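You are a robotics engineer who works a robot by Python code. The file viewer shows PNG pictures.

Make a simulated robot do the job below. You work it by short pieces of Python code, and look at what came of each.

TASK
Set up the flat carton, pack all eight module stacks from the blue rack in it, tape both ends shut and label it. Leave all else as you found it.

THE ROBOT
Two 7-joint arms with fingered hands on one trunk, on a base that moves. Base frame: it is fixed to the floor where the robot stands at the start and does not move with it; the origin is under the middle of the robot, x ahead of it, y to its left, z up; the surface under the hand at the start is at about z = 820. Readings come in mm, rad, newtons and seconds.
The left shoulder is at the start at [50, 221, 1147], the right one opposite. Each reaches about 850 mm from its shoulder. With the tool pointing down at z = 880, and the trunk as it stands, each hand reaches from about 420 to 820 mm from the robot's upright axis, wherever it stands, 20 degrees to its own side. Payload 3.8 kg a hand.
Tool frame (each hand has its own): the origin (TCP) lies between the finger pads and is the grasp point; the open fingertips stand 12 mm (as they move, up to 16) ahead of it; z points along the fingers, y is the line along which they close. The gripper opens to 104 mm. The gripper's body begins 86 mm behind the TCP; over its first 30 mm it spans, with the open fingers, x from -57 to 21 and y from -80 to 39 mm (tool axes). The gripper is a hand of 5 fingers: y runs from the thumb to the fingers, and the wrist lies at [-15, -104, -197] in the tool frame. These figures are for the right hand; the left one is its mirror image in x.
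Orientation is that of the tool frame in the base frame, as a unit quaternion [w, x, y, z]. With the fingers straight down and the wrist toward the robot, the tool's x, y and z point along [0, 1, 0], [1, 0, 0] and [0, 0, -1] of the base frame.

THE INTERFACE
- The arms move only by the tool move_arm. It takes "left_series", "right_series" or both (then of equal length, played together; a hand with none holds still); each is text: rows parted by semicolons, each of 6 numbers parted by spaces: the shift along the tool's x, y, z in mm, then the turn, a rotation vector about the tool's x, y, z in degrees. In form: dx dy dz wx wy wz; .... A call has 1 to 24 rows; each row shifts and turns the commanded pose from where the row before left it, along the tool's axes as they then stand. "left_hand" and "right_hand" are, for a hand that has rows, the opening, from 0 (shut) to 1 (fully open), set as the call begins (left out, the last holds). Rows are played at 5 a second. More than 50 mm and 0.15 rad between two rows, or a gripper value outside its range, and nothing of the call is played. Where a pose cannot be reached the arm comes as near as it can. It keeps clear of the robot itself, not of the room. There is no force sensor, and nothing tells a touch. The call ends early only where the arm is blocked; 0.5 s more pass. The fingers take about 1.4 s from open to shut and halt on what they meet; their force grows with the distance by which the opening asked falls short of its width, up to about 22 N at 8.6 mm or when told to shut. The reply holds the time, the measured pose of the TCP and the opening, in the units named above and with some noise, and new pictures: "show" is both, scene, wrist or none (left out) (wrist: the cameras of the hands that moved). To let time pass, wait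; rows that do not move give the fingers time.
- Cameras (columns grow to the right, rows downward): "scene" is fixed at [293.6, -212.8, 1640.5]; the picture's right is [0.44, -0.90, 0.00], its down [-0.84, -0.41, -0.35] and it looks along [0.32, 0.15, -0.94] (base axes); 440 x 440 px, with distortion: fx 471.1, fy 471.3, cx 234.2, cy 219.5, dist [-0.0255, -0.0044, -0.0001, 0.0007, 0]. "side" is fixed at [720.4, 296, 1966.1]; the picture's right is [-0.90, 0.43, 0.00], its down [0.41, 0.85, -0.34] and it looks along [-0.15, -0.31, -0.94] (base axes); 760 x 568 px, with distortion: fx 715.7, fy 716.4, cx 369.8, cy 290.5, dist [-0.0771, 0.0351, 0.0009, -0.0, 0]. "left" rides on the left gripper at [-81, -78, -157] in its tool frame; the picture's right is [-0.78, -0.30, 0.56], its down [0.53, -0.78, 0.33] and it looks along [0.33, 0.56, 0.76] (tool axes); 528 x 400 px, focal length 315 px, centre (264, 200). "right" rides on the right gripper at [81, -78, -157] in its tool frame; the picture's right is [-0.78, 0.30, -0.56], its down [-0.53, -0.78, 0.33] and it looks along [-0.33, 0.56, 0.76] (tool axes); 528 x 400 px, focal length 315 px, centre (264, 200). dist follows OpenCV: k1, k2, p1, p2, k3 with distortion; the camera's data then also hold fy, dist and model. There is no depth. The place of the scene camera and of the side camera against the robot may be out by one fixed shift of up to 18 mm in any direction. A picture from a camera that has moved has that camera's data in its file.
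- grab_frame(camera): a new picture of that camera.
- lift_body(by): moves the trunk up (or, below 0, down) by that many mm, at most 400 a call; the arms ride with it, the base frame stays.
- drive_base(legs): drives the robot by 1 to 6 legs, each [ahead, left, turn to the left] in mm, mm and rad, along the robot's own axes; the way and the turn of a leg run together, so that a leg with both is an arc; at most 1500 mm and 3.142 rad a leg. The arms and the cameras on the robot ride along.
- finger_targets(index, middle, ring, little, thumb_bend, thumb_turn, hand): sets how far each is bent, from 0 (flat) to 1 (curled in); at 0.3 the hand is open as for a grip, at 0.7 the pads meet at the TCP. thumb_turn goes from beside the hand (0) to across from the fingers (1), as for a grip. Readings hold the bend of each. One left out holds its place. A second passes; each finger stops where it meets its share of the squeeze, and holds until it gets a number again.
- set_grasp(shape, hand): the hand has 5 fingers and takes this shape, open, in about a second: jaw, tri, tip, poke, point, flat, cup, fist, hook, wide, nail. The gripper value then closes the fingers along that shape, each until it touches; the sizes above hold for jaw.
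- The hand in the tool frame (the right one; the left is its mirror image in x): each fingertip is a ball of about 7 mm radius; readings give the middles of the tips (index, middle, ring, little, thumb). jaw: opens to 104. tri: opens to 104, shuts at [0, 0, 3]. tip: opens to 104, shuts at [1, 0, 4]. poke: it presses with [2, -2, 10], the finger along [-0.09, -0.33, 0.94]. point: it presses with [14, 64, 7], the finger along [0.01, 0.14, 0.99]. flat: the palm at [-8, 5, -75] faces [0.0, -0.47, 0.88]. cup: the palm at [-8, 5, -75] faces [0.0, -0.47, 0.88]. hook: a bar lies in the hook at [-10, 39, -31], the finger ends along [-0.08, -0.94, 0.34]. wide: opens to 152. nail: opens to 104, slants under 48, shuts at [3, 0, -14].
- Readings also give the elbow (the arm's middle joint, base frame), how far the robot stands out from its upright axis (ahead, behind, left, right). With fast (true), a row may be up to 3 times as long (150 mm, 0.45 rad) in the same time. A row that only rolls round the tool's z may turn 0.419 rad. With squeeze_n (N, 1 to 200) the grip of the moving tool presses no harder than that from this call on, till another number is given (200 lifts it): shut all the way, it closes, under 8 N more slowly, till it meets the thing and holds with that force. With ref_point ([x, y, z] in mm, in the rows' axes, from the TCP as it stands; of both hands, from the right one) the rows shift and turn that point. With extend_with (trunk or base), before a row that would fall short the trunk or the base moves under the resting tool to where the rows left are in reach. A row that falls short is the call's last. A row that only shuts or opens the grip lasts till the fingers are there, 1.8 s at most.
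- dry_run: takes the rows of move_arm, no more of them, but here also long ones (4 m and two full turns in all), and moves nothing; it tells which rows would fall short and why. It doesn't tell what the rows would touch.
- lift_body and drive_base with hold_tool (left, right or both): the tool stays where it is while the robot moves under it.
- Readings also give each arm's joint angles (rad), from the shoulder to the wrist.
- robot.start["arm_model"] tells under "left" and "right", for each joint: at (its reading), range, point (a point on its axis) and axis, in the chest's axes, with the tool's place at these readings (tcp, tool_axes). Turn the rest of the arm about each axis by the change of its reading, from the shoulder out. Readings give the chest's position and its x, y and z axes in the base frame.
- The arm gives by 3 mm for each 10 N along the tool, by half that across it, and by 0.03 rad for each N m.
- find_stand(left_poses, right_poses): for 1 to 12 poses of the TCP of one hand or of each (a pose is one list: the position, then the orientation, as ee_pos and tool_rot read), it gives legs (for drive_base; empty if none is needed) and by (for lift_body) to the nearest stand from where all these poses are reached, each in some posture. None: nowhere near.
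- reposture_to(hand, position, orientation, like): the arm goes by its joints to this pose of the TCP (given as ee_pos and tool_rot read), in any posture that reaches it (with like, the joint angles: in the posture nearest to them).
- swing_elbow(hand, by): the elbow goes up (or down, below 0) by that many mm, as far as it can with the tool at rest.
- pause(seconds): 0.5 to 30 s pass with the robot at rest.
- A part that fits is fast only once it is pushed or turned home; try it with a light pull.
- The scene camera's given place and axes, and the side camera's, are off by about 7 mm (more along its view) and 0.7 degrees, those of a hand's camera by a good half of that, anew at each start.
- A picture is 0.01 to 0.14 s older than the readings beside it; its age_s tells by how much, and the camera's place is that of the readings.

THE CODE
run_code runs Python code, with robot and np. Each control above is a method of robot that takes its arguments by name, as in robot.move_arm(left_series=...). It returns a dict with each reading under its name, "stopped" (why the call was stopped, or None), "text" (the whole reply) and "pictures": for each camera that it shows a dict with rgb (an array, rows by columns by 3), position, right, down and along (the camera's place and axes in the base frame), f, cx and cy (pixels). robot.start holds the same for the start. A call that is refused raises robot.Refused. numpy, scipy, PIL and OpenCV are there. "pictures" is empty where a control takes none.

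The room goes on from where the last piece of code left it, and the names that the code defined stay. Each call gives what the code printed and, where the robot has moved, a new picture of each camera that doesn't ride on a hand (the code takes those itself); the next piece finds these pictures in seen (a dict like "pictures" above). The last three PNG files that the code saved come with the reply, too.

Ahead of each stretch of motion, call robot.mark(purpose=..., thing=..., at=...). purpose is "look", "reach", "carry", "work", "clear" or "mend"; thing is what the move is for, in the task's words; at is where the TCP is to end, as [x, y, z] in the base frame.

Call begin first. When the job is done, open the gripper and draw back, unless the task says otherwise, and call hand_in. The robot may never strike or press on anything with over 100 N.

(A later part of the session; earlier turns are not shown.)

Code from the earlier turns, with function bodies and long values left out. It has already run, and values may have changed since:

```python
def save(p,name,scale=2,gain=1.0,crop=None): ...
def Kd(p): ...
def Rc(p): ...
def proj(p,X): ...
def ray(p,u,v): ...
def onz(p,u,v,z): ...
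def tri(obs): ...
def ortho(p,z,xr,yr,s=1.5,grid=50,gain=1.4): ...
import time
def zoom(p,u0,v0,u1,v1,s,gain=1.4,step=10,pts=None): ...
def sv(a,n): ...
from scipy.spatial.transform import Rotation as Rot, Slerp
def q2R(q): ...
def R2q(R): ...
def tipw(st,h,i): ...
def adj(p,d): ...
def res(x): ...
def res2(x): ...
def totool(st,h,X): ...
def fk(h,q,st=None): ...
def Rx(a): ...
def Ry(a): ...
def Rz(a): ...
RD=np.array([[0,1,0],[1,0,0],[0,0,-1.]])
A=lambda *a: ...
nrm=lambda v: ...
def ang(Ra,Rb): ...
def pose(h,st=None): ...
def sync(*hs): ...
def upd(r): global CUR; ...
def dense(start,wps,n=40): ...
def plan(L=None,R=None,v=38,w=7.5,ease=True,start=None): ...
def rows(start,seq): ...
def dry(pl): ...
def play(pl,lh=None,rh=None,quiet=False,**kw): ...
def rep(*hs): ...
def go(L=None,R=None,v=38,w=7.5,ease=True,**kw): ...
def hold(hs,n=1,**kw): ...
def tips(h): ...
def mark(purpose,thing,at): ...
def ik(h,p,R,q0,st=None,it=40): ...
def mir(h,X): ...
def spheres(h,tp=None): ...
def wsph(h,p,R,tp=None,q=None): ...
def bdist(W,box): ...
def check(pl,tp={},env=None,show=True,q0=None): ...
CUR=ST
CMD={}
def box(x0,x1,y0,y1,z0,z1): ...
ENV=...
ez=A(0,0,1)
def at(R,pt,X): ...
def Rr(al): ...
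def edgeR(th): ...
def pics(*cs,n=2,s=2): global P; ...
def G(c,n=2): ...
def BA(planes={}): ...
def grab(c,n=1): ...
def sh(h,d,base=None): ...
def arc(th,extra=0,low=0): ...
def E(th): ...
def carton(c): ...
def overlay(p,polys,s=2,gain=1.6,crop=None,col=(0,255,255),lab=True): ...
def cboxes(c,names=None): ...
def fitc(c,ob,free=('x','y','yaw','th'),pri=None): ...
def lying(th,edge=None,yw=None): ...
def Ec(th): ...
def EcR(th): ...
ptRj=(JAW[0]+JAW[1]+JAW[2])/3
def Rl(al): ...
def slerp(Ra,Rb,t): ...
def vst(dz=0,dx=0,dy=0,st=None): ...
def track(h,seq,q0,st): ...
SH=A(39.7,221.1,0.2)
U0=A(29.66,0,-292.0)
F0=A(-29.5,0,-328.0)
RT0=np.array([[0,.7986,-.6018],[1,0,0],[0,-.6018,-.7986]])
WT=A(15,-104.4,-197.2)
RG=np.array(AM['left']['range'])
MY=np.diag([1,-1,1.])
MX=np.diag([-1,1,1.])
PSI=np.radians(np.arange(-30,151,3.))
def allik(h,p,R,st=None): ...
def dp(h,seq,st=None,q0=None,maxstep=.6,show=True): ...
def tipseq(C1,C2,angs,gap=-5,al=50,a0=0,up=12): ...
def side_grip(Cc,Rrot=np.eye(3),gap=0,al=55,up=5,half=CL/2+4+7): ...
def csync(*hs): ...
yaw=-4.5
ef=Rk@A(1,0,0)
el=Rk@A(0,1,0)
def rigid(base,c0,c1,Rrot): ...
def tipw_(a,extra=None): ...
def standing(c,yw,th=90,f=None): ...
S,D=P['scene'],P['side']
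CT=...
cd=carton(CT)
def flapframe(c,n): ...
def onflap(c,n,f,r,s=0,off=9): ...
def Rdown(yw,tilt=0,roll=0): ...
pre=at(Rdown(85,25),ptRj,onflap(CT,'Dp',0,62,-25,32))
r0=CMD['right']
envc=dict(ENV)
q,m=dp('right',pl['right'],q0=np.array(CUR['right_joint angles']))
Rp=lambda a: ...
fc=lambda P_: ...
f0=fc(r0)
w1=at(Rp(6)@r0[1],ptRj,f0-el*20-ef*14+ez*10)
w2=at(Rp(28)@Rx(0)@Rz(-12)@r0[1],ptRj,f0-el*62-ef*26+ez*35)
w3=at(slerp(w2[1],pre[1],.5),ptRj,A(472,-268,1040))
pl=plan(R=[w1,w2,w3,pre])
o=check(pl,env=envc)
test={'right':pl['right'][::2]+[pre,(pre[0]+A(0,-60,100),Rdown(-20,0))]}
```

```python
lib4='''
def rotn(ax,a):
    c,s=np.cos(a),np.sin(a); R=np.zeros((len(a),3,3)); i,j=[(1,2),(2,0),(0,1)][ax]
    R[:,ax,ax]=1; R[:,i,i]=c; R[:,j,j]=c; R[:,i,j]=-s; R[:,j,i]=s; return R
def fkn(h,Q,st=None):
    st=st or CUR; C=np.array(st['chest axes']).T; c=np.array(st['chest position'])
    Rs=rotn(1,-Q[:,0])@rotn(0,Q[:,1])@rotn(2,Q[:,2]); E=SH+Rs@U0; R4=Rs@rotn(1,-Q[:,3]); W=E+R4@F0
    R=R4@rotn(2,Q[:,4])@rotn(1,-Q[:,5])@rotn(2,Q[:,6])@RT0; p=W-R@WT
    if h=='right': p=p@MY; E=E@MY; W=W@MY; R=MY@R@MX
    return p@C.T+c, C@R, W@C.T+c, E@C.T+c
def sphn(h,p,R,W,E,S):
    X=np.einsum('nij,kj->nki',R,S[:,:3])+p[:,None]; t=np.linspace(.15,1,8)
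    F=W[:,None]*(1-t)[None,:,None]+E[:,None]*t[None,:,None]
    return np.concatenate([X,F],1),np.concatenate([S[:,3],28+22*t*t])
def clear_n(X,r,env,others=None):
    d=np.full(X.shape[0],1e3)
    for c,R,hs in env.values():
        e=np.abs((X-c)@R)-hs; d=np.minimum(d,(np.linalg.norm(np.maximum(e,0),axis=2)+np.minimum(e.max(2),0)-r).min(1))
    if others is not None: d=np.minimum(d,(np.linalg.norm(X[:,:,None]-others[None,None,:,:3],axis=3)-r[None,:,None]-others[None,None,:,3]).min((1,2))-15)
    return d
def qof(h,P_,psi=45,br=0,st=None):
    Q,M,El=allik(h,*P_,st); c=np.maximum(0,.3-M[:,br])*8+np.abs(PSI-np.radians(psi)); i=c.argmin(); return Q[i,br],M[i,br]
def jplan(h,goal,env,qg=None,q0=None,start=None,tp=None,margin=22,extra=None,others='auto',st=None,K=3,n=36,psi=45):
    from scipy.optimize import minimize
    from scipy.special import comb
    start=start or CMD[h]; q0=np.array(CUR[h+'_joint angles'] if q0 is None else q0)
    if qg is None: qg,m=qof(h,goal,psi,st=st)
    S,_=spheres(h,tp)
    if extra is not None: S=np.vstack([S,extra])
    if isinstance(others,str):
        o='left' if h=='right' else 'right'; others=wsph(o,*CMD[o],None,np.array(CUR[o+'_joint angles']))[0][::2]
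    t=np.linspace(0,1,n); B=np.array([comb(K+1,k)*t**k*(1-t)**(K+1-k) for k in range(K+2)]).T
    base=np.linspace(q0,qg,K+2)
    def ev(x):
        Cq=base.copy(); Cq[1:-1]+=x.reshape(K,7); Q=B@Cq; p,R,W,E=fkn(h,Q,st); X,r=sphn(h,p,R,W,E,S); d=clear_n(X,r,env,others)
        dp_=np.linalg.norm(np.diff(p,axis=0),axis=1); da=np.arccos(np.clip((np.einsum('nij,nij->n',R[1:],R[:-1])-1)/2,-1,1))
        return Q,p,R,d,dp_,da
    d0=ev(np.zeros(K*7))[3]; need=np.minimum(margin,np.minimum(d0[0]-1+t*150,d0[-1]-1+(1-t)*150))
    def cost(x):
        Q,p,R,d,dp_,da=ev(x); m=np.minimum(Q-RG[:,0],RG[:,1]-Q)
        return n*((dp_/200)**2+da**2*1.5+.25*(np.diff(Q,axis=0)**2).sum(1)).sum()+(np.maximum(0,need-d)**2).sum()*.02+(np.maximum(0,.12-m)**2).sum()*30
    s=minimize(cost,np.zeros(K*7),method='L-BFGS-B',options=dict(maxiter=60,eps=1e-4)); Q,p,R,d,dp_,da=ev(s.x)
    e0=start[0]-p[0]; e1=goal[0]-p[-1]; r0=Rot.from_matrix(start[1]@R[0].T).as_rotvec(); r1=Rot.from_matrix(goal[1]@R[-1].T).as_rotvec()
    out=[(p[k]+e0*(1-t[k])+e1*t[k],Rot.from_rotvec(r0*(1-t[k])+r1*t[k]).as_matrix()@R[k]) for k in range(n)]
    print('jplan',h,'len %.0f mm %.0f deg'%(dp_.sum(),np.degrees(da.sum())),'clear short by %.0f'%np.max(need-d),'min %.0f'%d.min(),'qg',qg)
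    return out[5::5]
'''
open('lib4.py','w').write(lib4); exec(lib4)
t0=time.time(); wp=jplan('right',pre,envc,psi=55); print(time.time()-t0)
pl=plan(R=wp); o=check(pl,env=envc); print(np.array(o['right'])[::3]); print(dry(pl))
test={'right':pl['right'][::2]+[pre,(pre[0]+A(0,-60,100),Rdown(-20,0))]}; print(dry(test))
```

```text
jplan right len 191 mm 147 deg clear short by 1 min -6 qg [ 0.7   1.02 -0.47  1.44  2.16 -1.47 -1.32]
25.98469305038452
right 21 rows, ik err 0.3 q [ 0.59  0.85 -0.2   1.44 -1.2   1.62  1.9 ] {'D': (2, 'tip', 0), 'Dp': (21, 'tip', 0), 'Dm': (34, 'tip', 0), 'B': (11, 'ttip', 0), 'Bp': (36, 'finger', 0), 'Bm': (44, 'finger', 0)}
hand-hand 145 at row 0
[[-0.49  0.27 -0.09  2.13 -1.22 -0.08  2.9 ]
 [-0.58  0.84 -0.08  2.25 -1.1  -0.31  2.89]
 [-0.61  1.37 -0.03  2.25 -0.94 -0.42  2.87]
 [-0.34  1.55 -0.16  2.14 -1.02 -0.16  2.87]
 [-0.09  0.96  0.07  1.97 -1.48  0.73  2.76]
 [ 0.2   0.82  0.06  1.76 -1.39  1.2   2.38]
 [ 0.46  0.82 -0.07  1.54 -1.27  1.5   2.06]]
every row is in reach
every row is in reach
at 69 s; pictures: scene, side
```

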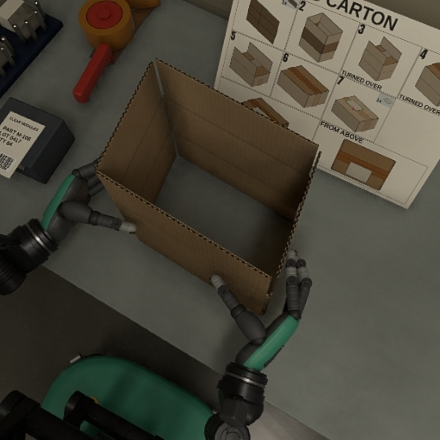

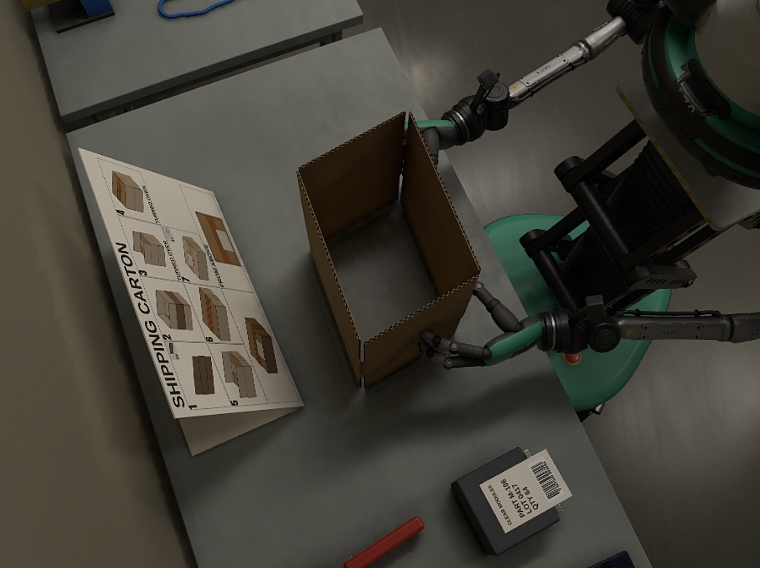

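```python
mark('reach','carton short flap',pre[0])
play(pl); print(tips('right'))
pics('right')
```

```text
right t=73.3 pos [ 471.3 -269.9 1045.2] err [-0.07 -0.57 -1.25] rot err [ 0.08 -0.26 -0.22] w 102.4 bend [0.33, 0.3, 0.3, 0.34, 0.3, 0.97] q [ 0.72  1.04 -0.52  1.43 -0.96  1.45  1.8 ]
[[ 469.84 -219.1  1064.07]
 [ 486.78 -216.   1066.97]
 [ 503.05 -217.97 1070.9 ]
 [ 515.9  -231.62 1085.46]
 [ 466.86 -323.13 1017.3 ]]
at 73 s; pictures: scene, side, right.png
```

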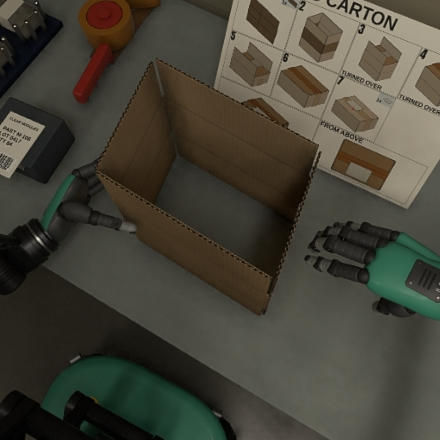

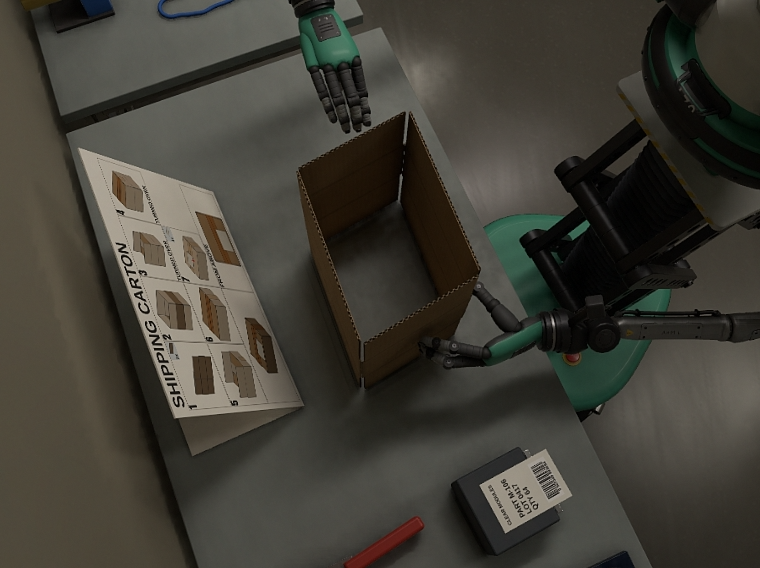

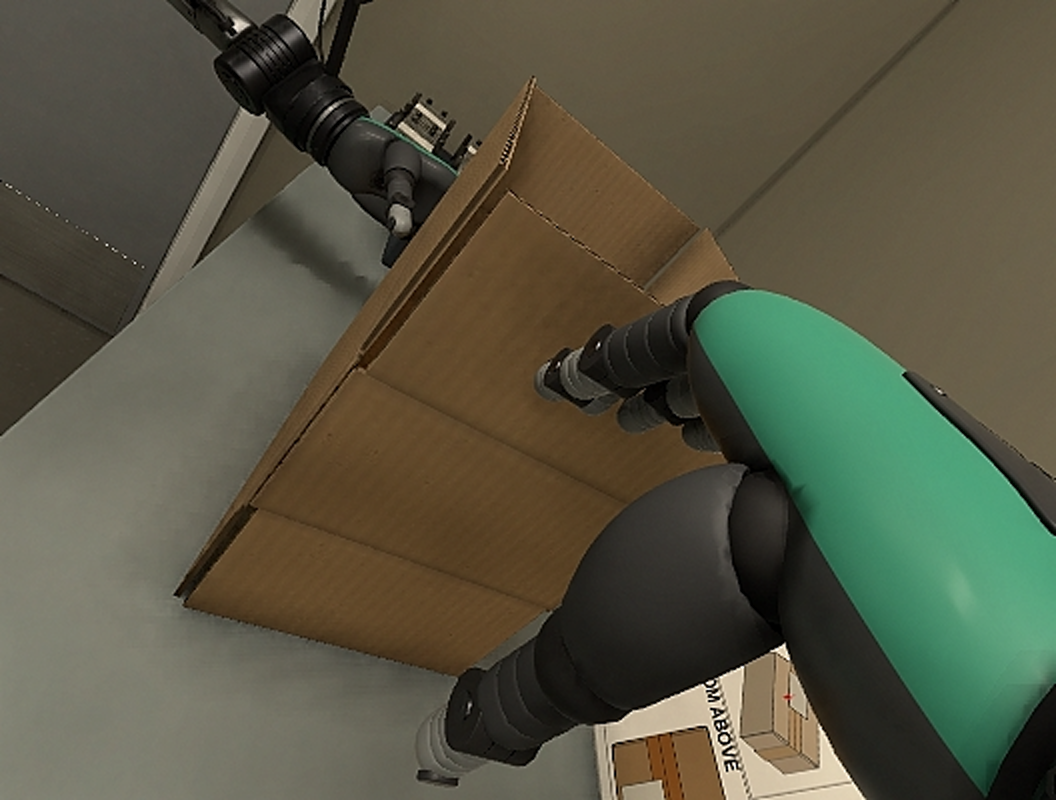

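```python
wp=[at(Rdown(85,t),ptRj,onflap(CT,'Dp',f,62,-25,8)) for f,t in ((0,25),(22,25),(44,24),(65,22))]
pl=plan(R=wp,v=20); check(pl,env=envc)
mark('work','carton short flap',wp[-1][0])
play(pl); print(tips('right')); rep('left')
pics('right','left')
```

```text
right 6 rows, ik err 0.2 q [ 0.68  0.98 -0.58  1.64 -1.1   1.27  1.97] {'D': (44, 'ttip', 5), 'Dp': (-11, 'finger', 3), 'B': (36, 'tip', 5), 'Bp': (20, 'finger', 5)}
hand-hand 169 at row 5
right t=74.9 pos [ 461.8 -188.  1024.5] err [ 0.67 -2.1   2.65] rot err [ 0.98 -0.09 -0.15] w 103.3 bend [0.3, 0.31, 0.3, 0.34, 0.3, 0.97] q [ 0.68  0.98 -0.58  1.64 -1.08  1.27  1.96]
[[ 461.31 -133.23 1044.79]
 [ 478.16 -134.56 1043.57]
 [ 493.67 -135.13 1048.04]
 [ 506.65 -148.23 1062.99]
 [ 457.22 -242.22  998.6 ]]
left t=74.9 pos [478.3  70.7 974.5] err [ 0.66  3.1  -0.16] rot err [0.03 0.12 0.64] w 101.4 bend [0.31, 0.3, 0.3, 0.31, 0.3, 0.97] q [-0.19  0.37 -0.33  1.97 -0.57 -0.07  2.38]
at 75 s; pictures: scene, side, right.png, left.png
```

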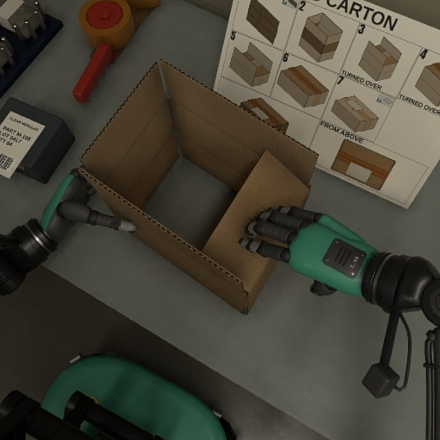

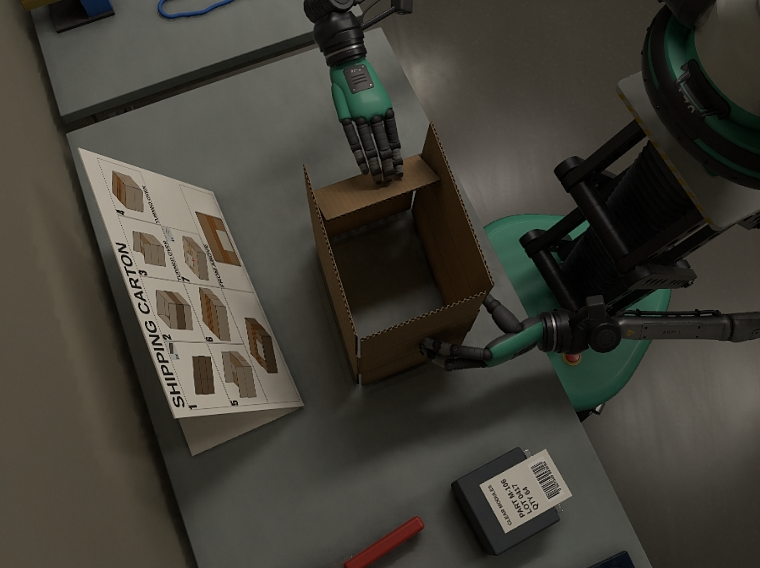

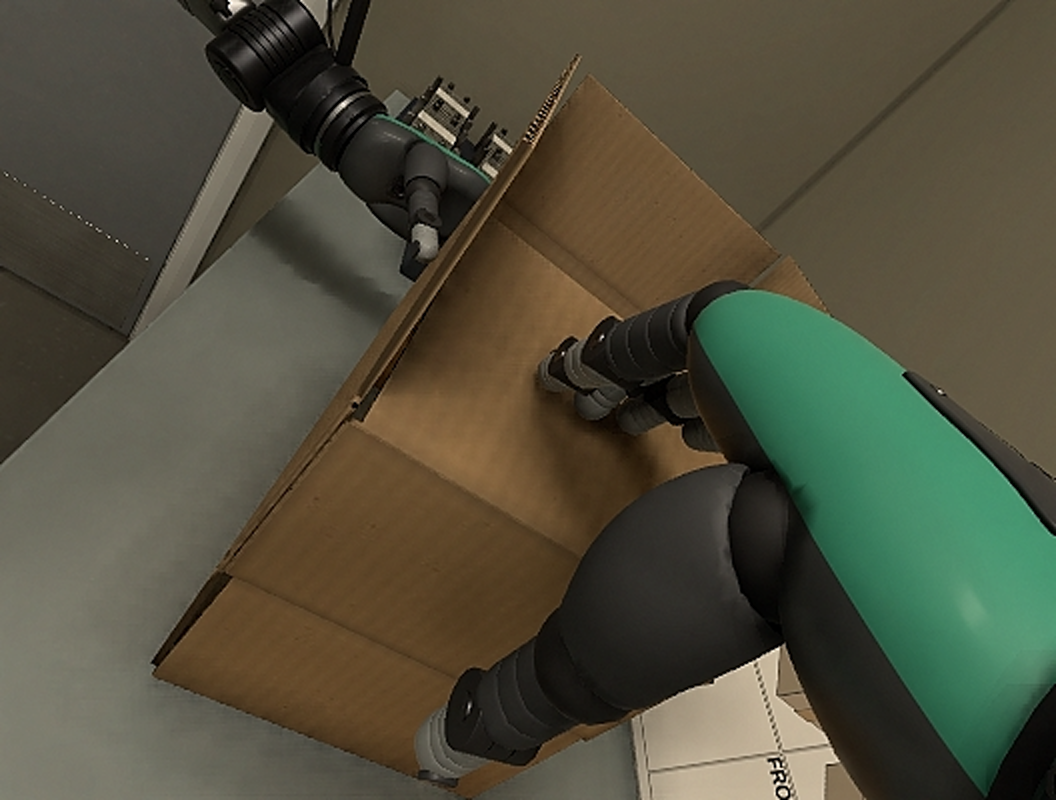

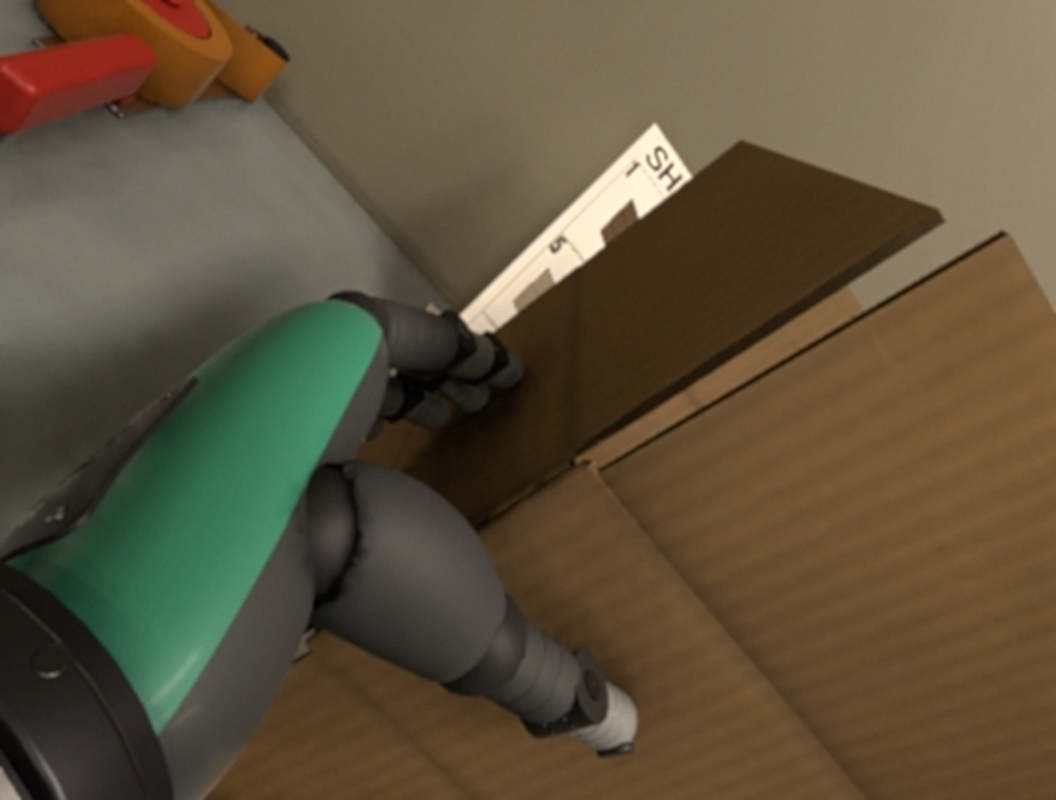

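```python
S,D=P['scene'],P['side']
CT=fitc(standing((522,-42,961.5),yaw,94,{'Dp':55}),[(S,'Bp',2,79,166),(S,'Bp',3,246,287),(S,'Cp',3,163,60),(S,'Cp',2,318,155),(S,'Dp',3,267,150),(S,'Bm',3,246,313),(D,'Bp',2,493,290),(D,'Bp',3,432,125),(D,'Cp',2,304,165),(D,'Cp',3,355,336),(D,'Cm',3,358,382),(D,'Dp',3,326,221),(D,'Dp',2,438,180),(P['left'],'Bp',2,502,117),(P['left'],'Ap',2,371,71),(P['left'],'Ap',3,470,108),(P['right'],'Bm',3,77,331),(P['right'],'D',1,177,211),(P['right'],'D',2,177,211)][:-2],('x','y','yaw','roll','pitch','th','Dp','Bp','Cp'))
sv(overlay(S,carton(CT),3,crop=(50,40,380,340)),'a.png'); sv(overlay(D,carton(CT),3,crop=(250,90,560,420)),'b.png'); sv(overlay(P['right'],carton(CT),2,2),'c.png')
```

```text
fit rms 2.39 t [520.14 -41.68 961.5 ] th 95.3 {'x': -1.9, 'y': 0.3, 'yaw': -5.0, 'roll': -0.1, 'pitch': 0.1, 'th': 1.3, 'Dp': 2.3, 'Bp': -6.4, 'Cp': 2.4}
at 75 s; pictures: a.png, b.png, c.png
```

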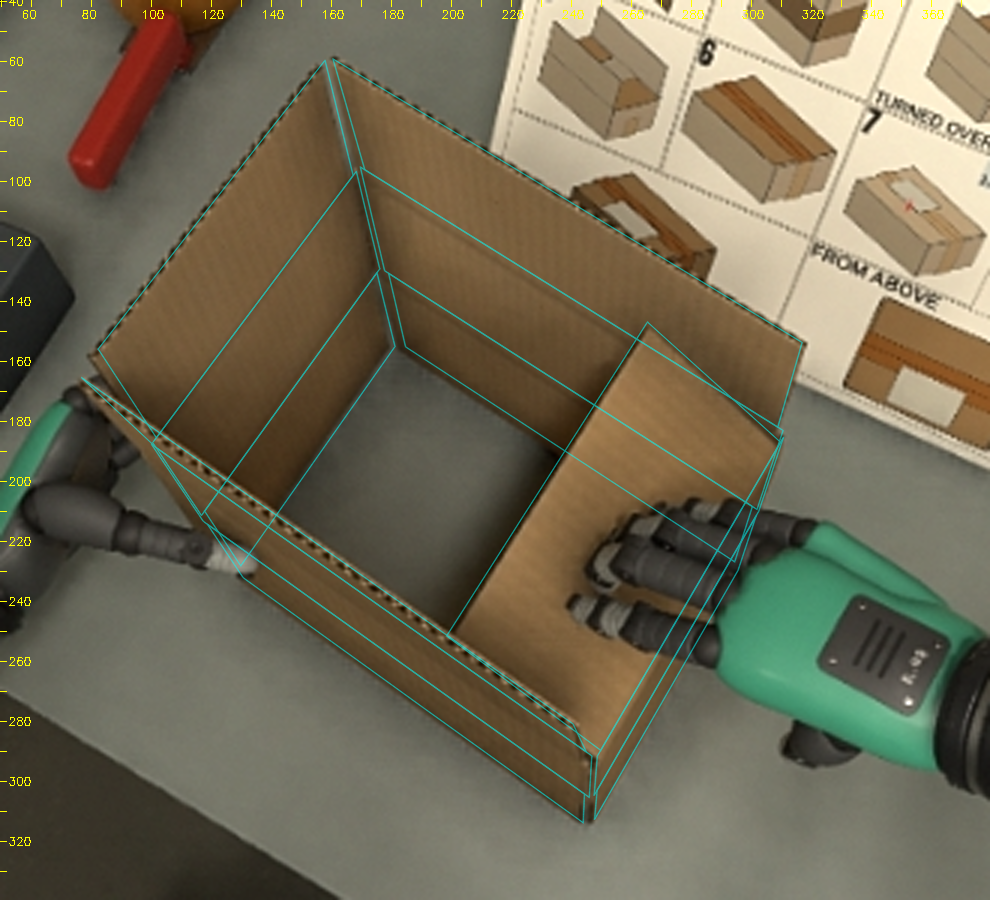

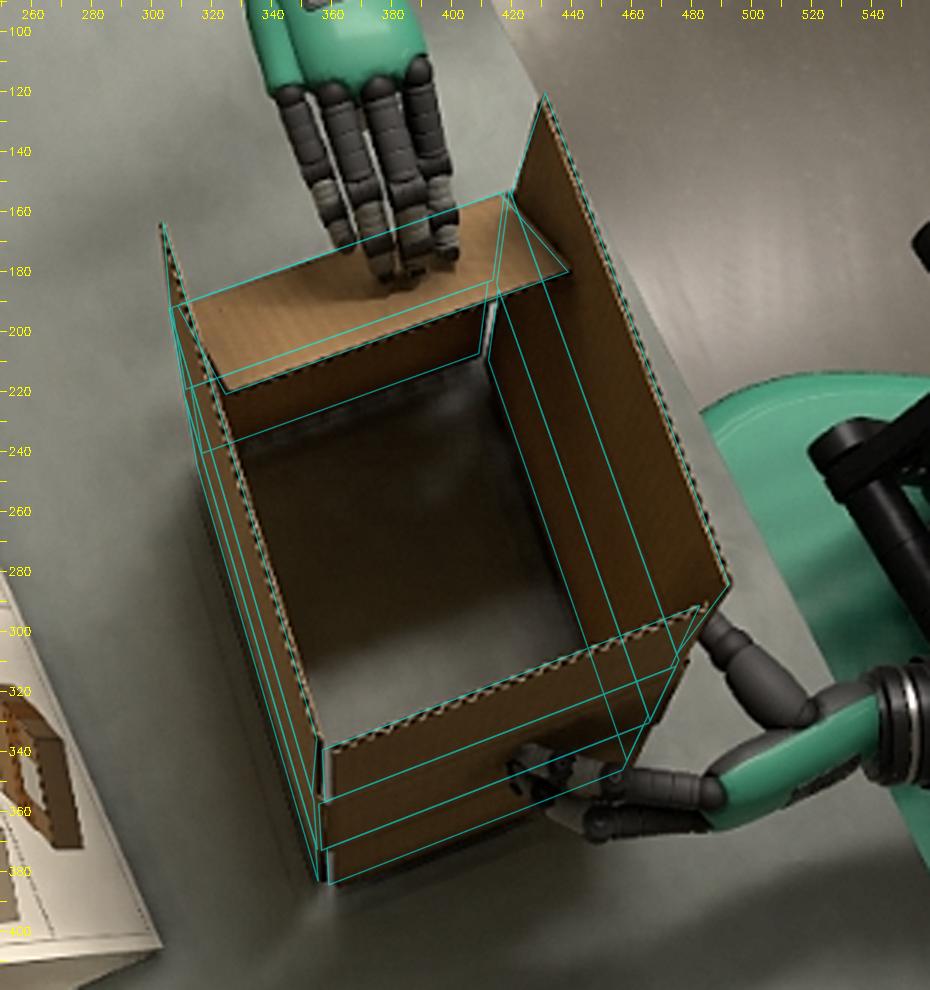

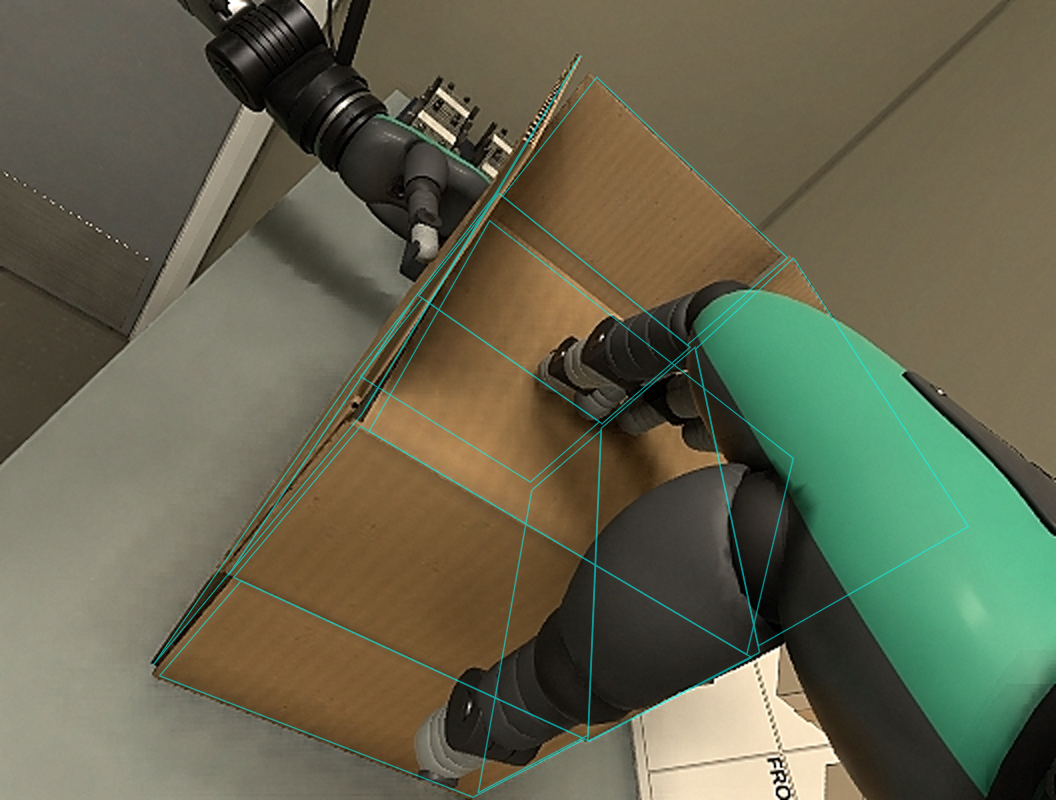

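```python
def flapcoord(c,n,X):
    mid,e,up,nin=flapframe(c,n); d=X-mid; return d@e,np.hypot(d@up,d@nin),np.degrees(np.arctan2(d@nin,d@up))
print([np.round(flapcoord(CT,'Dp',t),1) for t in tips('right')[:3]], flapframe(CT,'Dp'))
mid,e,up,nin=flapframe(CT,'Dp')
wp=[at(Rdown(83,t),ptRj,onflap(CT,'Dp',f,r,-27,8)+nin*x) for f,t,r,x in ((72,20,52,3),(86,17,53,4),(100,13,54,3))]
mark('work','carton short flap',wp[-1][0])
go(R=wp,v=10); print(tips('right')); rep('left')
pics('right')
```

```text
[array([-40.1,  49.5,  44.8]), array([-23.2,  48.6,  45.7]), array([-7.7, 52.2, 42.7])] (array([ 498.62, -171.03, 1009.68]), array([ 1.  , -0.07, -0.  ]), array([0., 0., 1.]), array([ 0.07,  1.  , -0.  ]))
right t=76.6 pos [ 459.3 -167.2  999.8] err [1.34 0.97 2.73] rot err [ 0.47  0.08 -0.03] w 103.2 bend [0.31, 0.29, 0.3, 0.34, 0.3, 0.97] q [ 0.74  0.97 -0.69  1.72 -1.28  1.22  2.12]
[[ 460.95 -109.86 1010.81]
 [ 477.86 -108.37 1009.66]
 [ 493.31 -112.3  1013.77]
 [ 506.21 -123.21 1030.44]
 [ 451.7  -223.66  983.91]]
left t=76.6 pos [478.3  70.4 974.8] err [0.66 2.8  0.14] rot err [0.1  0.08 0.35] w 99.4 bend [0.34, 0.32, 0.3, 0.31, 0.29, 0.97] q [-0.19  0.37 -0.34  1.97 -0.57 -0.07  2.38]
at 77 s; pictures: scene, side, right.png
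```

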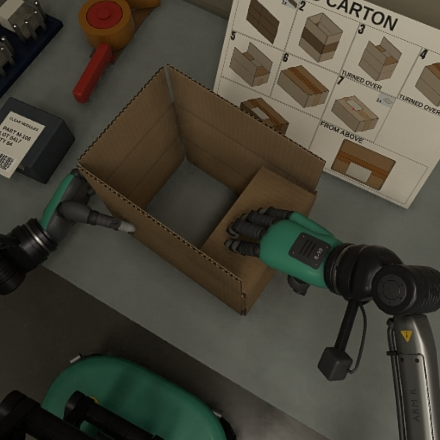

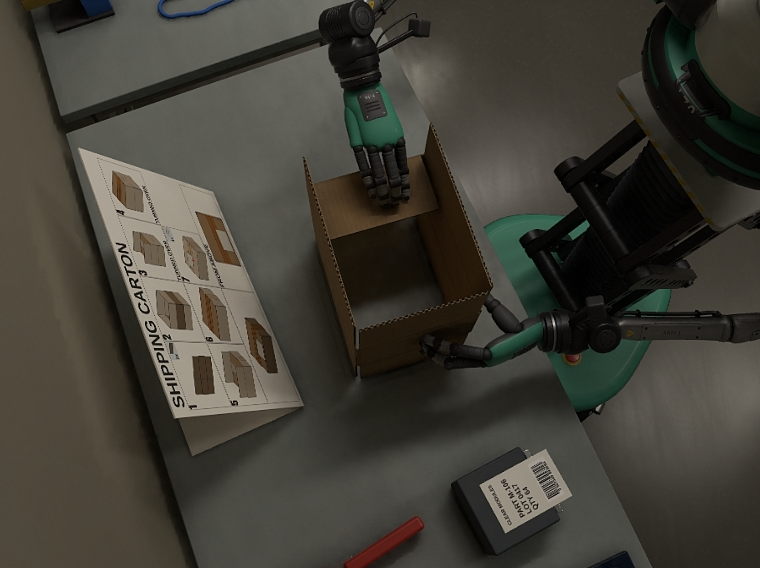

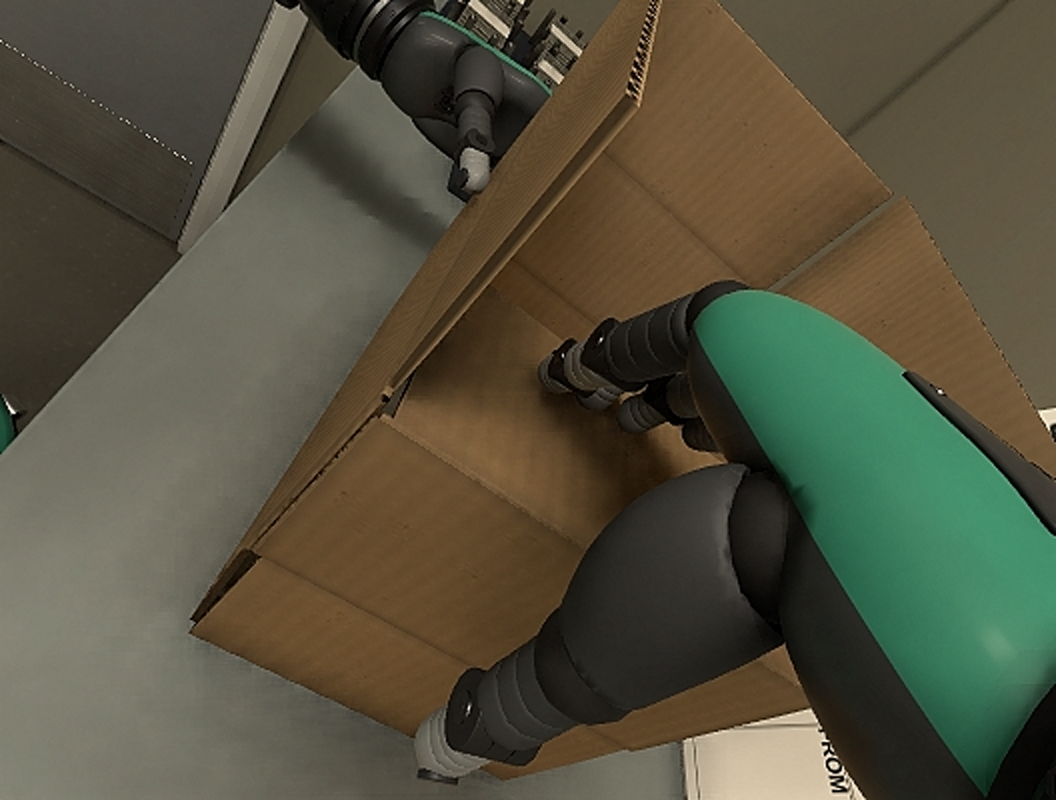

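```python
wp=[at(Rdown(82,t),ptRj,onflap(CT,'Dp',f,r,-27,8)+nin*x) for f,t,r,x in ((113,8,55,3),(126,3,56,3),(138,0,57,3))]
mark('work','carton short flap',wp[-1][0])
go(R=wp,v=16); print(tips('right'))
pics(); save(P['side'],'a.png',3,1.8,(250,60,560,420)); save(P['right'],'b.png',2,1.8)
wp=[at(Rdown(82,t),ptRj,onflap(CT,'Dp',f,r,-27,o)+nin*3) for f,t,r,o in ((115,5,56,12),(90,12,55,14),(62,16,55,14))]
mark('clear','carton short flap',wp[-1][0])
go(R=wp,v=25); pics('right')
```

```text
right t=77.6 pos [ 455.  -177.7  975.2] err [-1.02  1.63  0.22] rot err [0.35 0.09 0.09] w 100.6 bend [0.31, 0.31, 0.3, 0.34, 0.3, 0.97] q [ 0.83  0.95 -0.8   1.75 -1.49  1.29  2.27]
[[ 456.93 -117.28  973.77]
 [ 473.53 -122.    971.11]
 [ 490.04 -121.69  975.49]
 [ 503.33 -128.79  993.82]
 [ 446.27 -236.14  972.66]]
right t=79.0 pos [ 456.8 -179.8 1032.7] err [ 0.62 -0.11 -1.02] rot err [-0.21 -0.   -0.11] w 101.1 bend [0.31, 0.3, 0.3, 0.34, 0.3, 0.97] q [ 0.75  1.02 -0.64  1.75 -1.2   1.23  2.14]
at 79 s; pictures: scene, side, a.png, b.png, right.png
```

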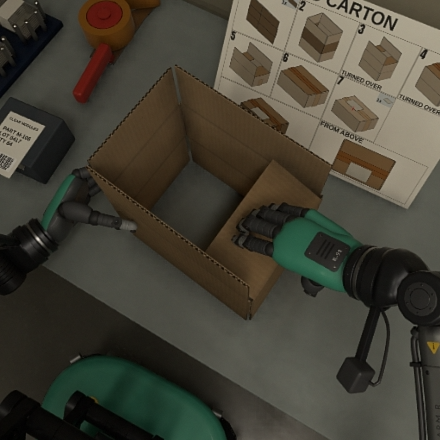

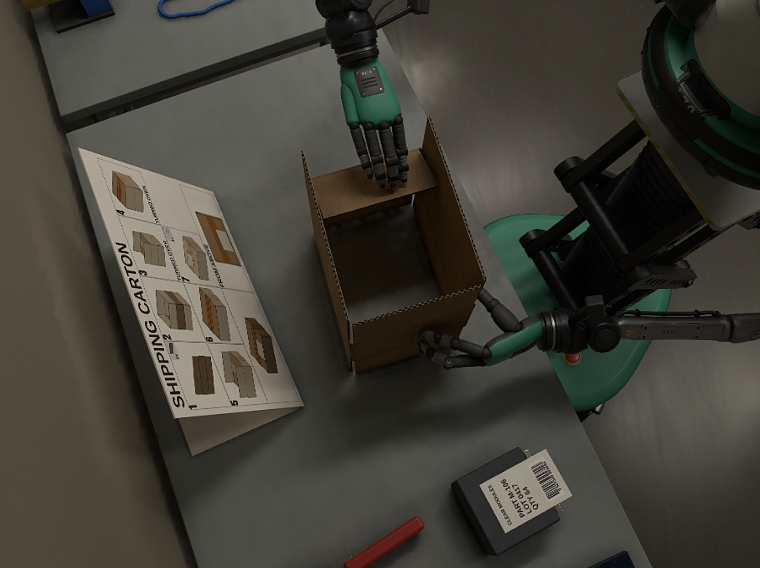

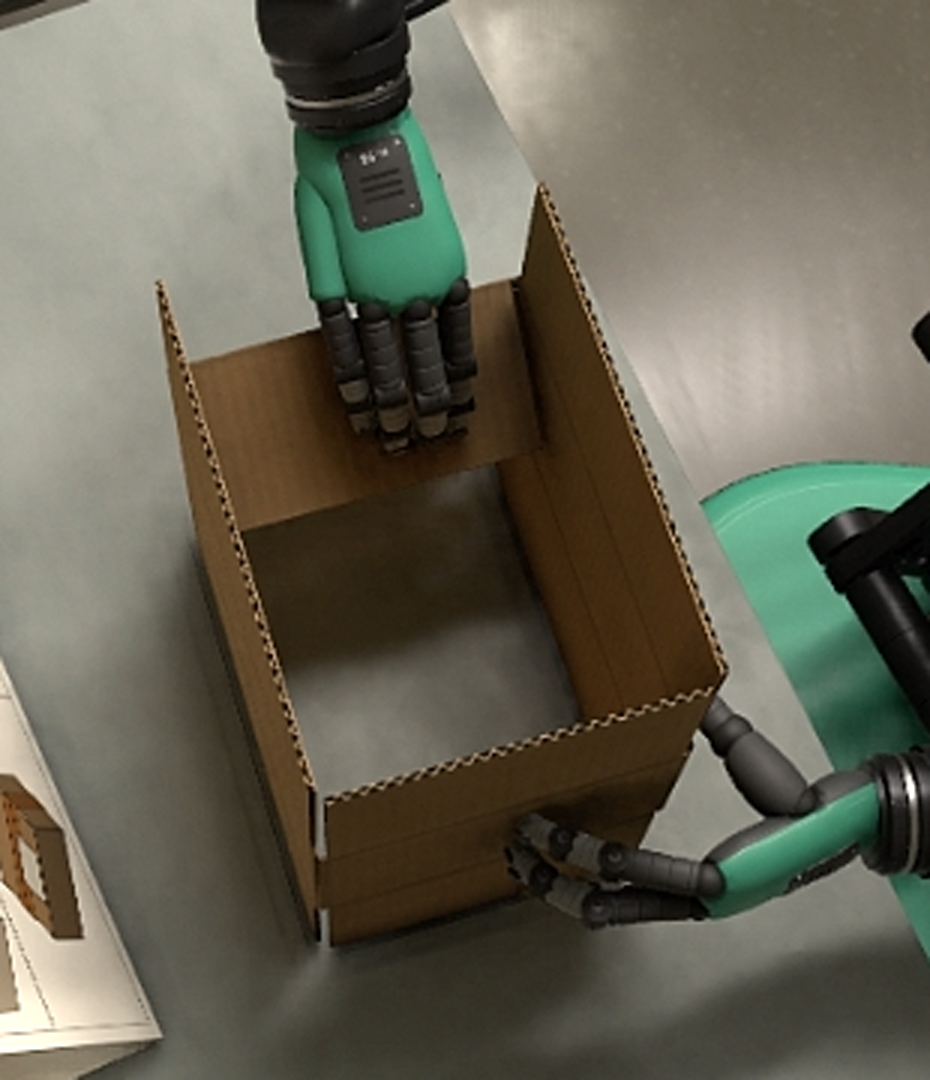

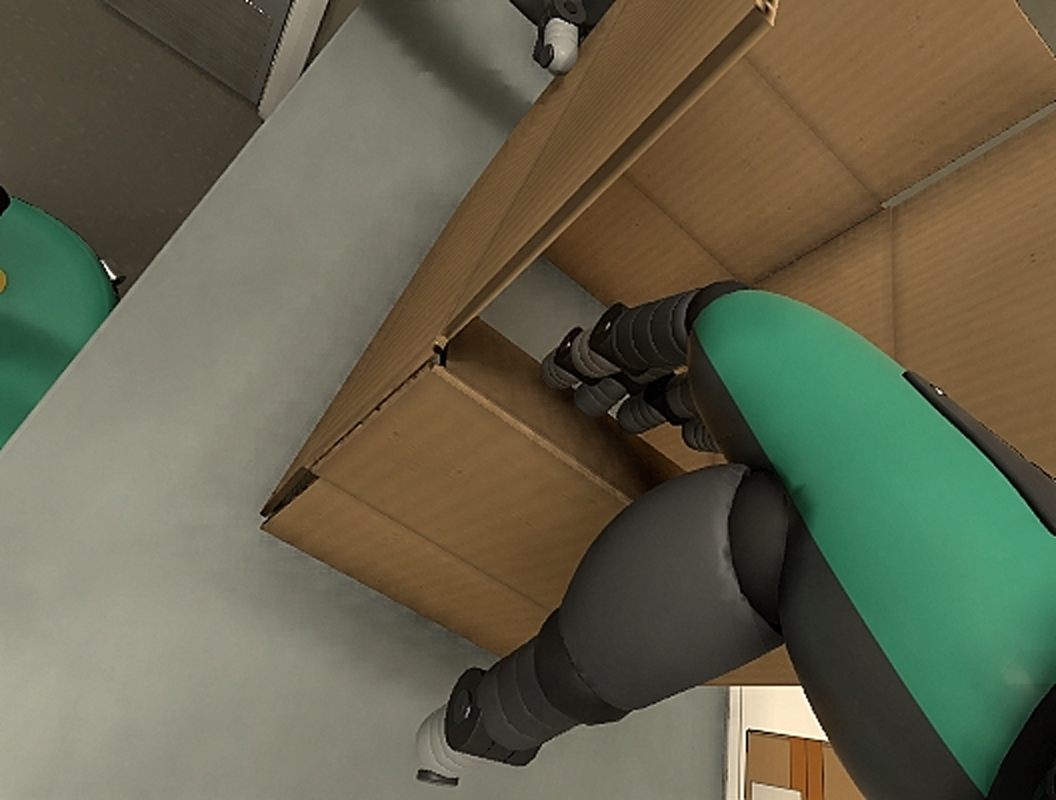

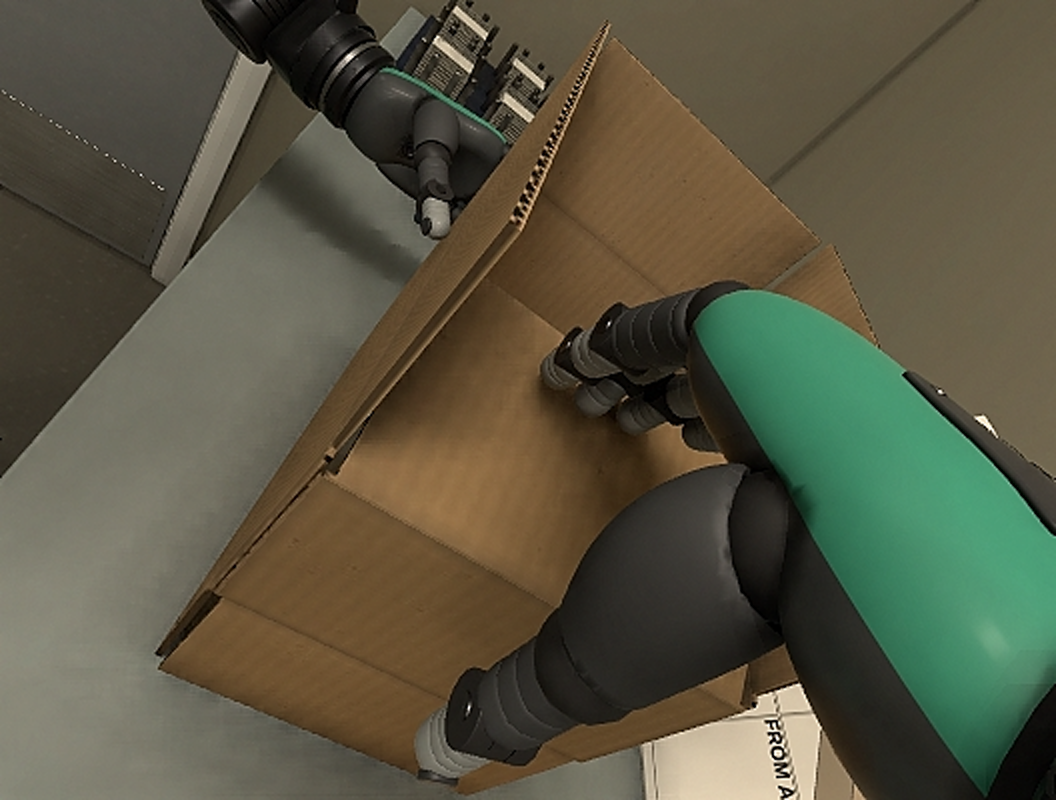

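```python
S,D=P['scene'],P['side']
CT=fitc(standing((520,-52,961.5),-8,92,{'Dp':65}),[(S,'Bp',2,87,165),(S,'Bp',3,250,290),(S,'Cp',3,176,66),(S,'Cp',2,328,165),(S,'Dp',3,273,160),(S,'Bm',3,249,319),(D,'Bp',2,485,281),(D,'Bp',3,428,116),(D,'Cp',2,302,151),(D,'Cp',3,349,318),(D,'Cm',3,352,371),(D,'Dp',3,324,220),(D,'Dp',2,437,186),(P['right'],'Bm',3,79,325),(P['right'],'Bp',3,260,110),(P['right'],'Dp',2,244,140),(P['right'],'Bp',2,304,11),(P['right'],'Cp',3,416,123)],('x','y','yaw','roll','pitch','th','Dp','Bp','Cp'))
T=np.c_[tips('right'),np.full(5,7.)]; print(bdist(T,cboxes(CT)['Dp']),CT['f']); T=np.c_[tips('left'),np.full(5,7.)]; print(bdist(T,cboxes(CT)['A']),CUR['left_bend'])
sv(overlay(S,carton(CT),3,crop=(50,40,380,340)),'a.png'); sv(overlay(P['right'],carton(CT),2,2),'c.png'); sv(zoom(P['right'],230,130,370,250,8,2.5),'b.png')
```

```text
fit rms 2.54 t [518.82 -57.15 961.5 ] th 92.4 {'x': -1.2, 'y': -5.1, 'yaw': -3.0, 'roll': -0.3, 'pitch': 1.4, 'th': 0.4, 'Dp': 5.7, 'Bp': -6.3, 'Cp': 5.6}
[ 5.95  3.55  8.45 27.39 48.46] {'Dp': np.float64(70.6806569989256), 'Bp': np.float64(-6.2523120447529825), 'Cp': np.float64(5.634851835320972)}
[ 6.97 13.39 17.49 31.1  44.33] [0.34, 0.3, 0.3, 0.31, 0.33, 0.97]
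at 79 s; pictures: a.png, c.png, b.png
```

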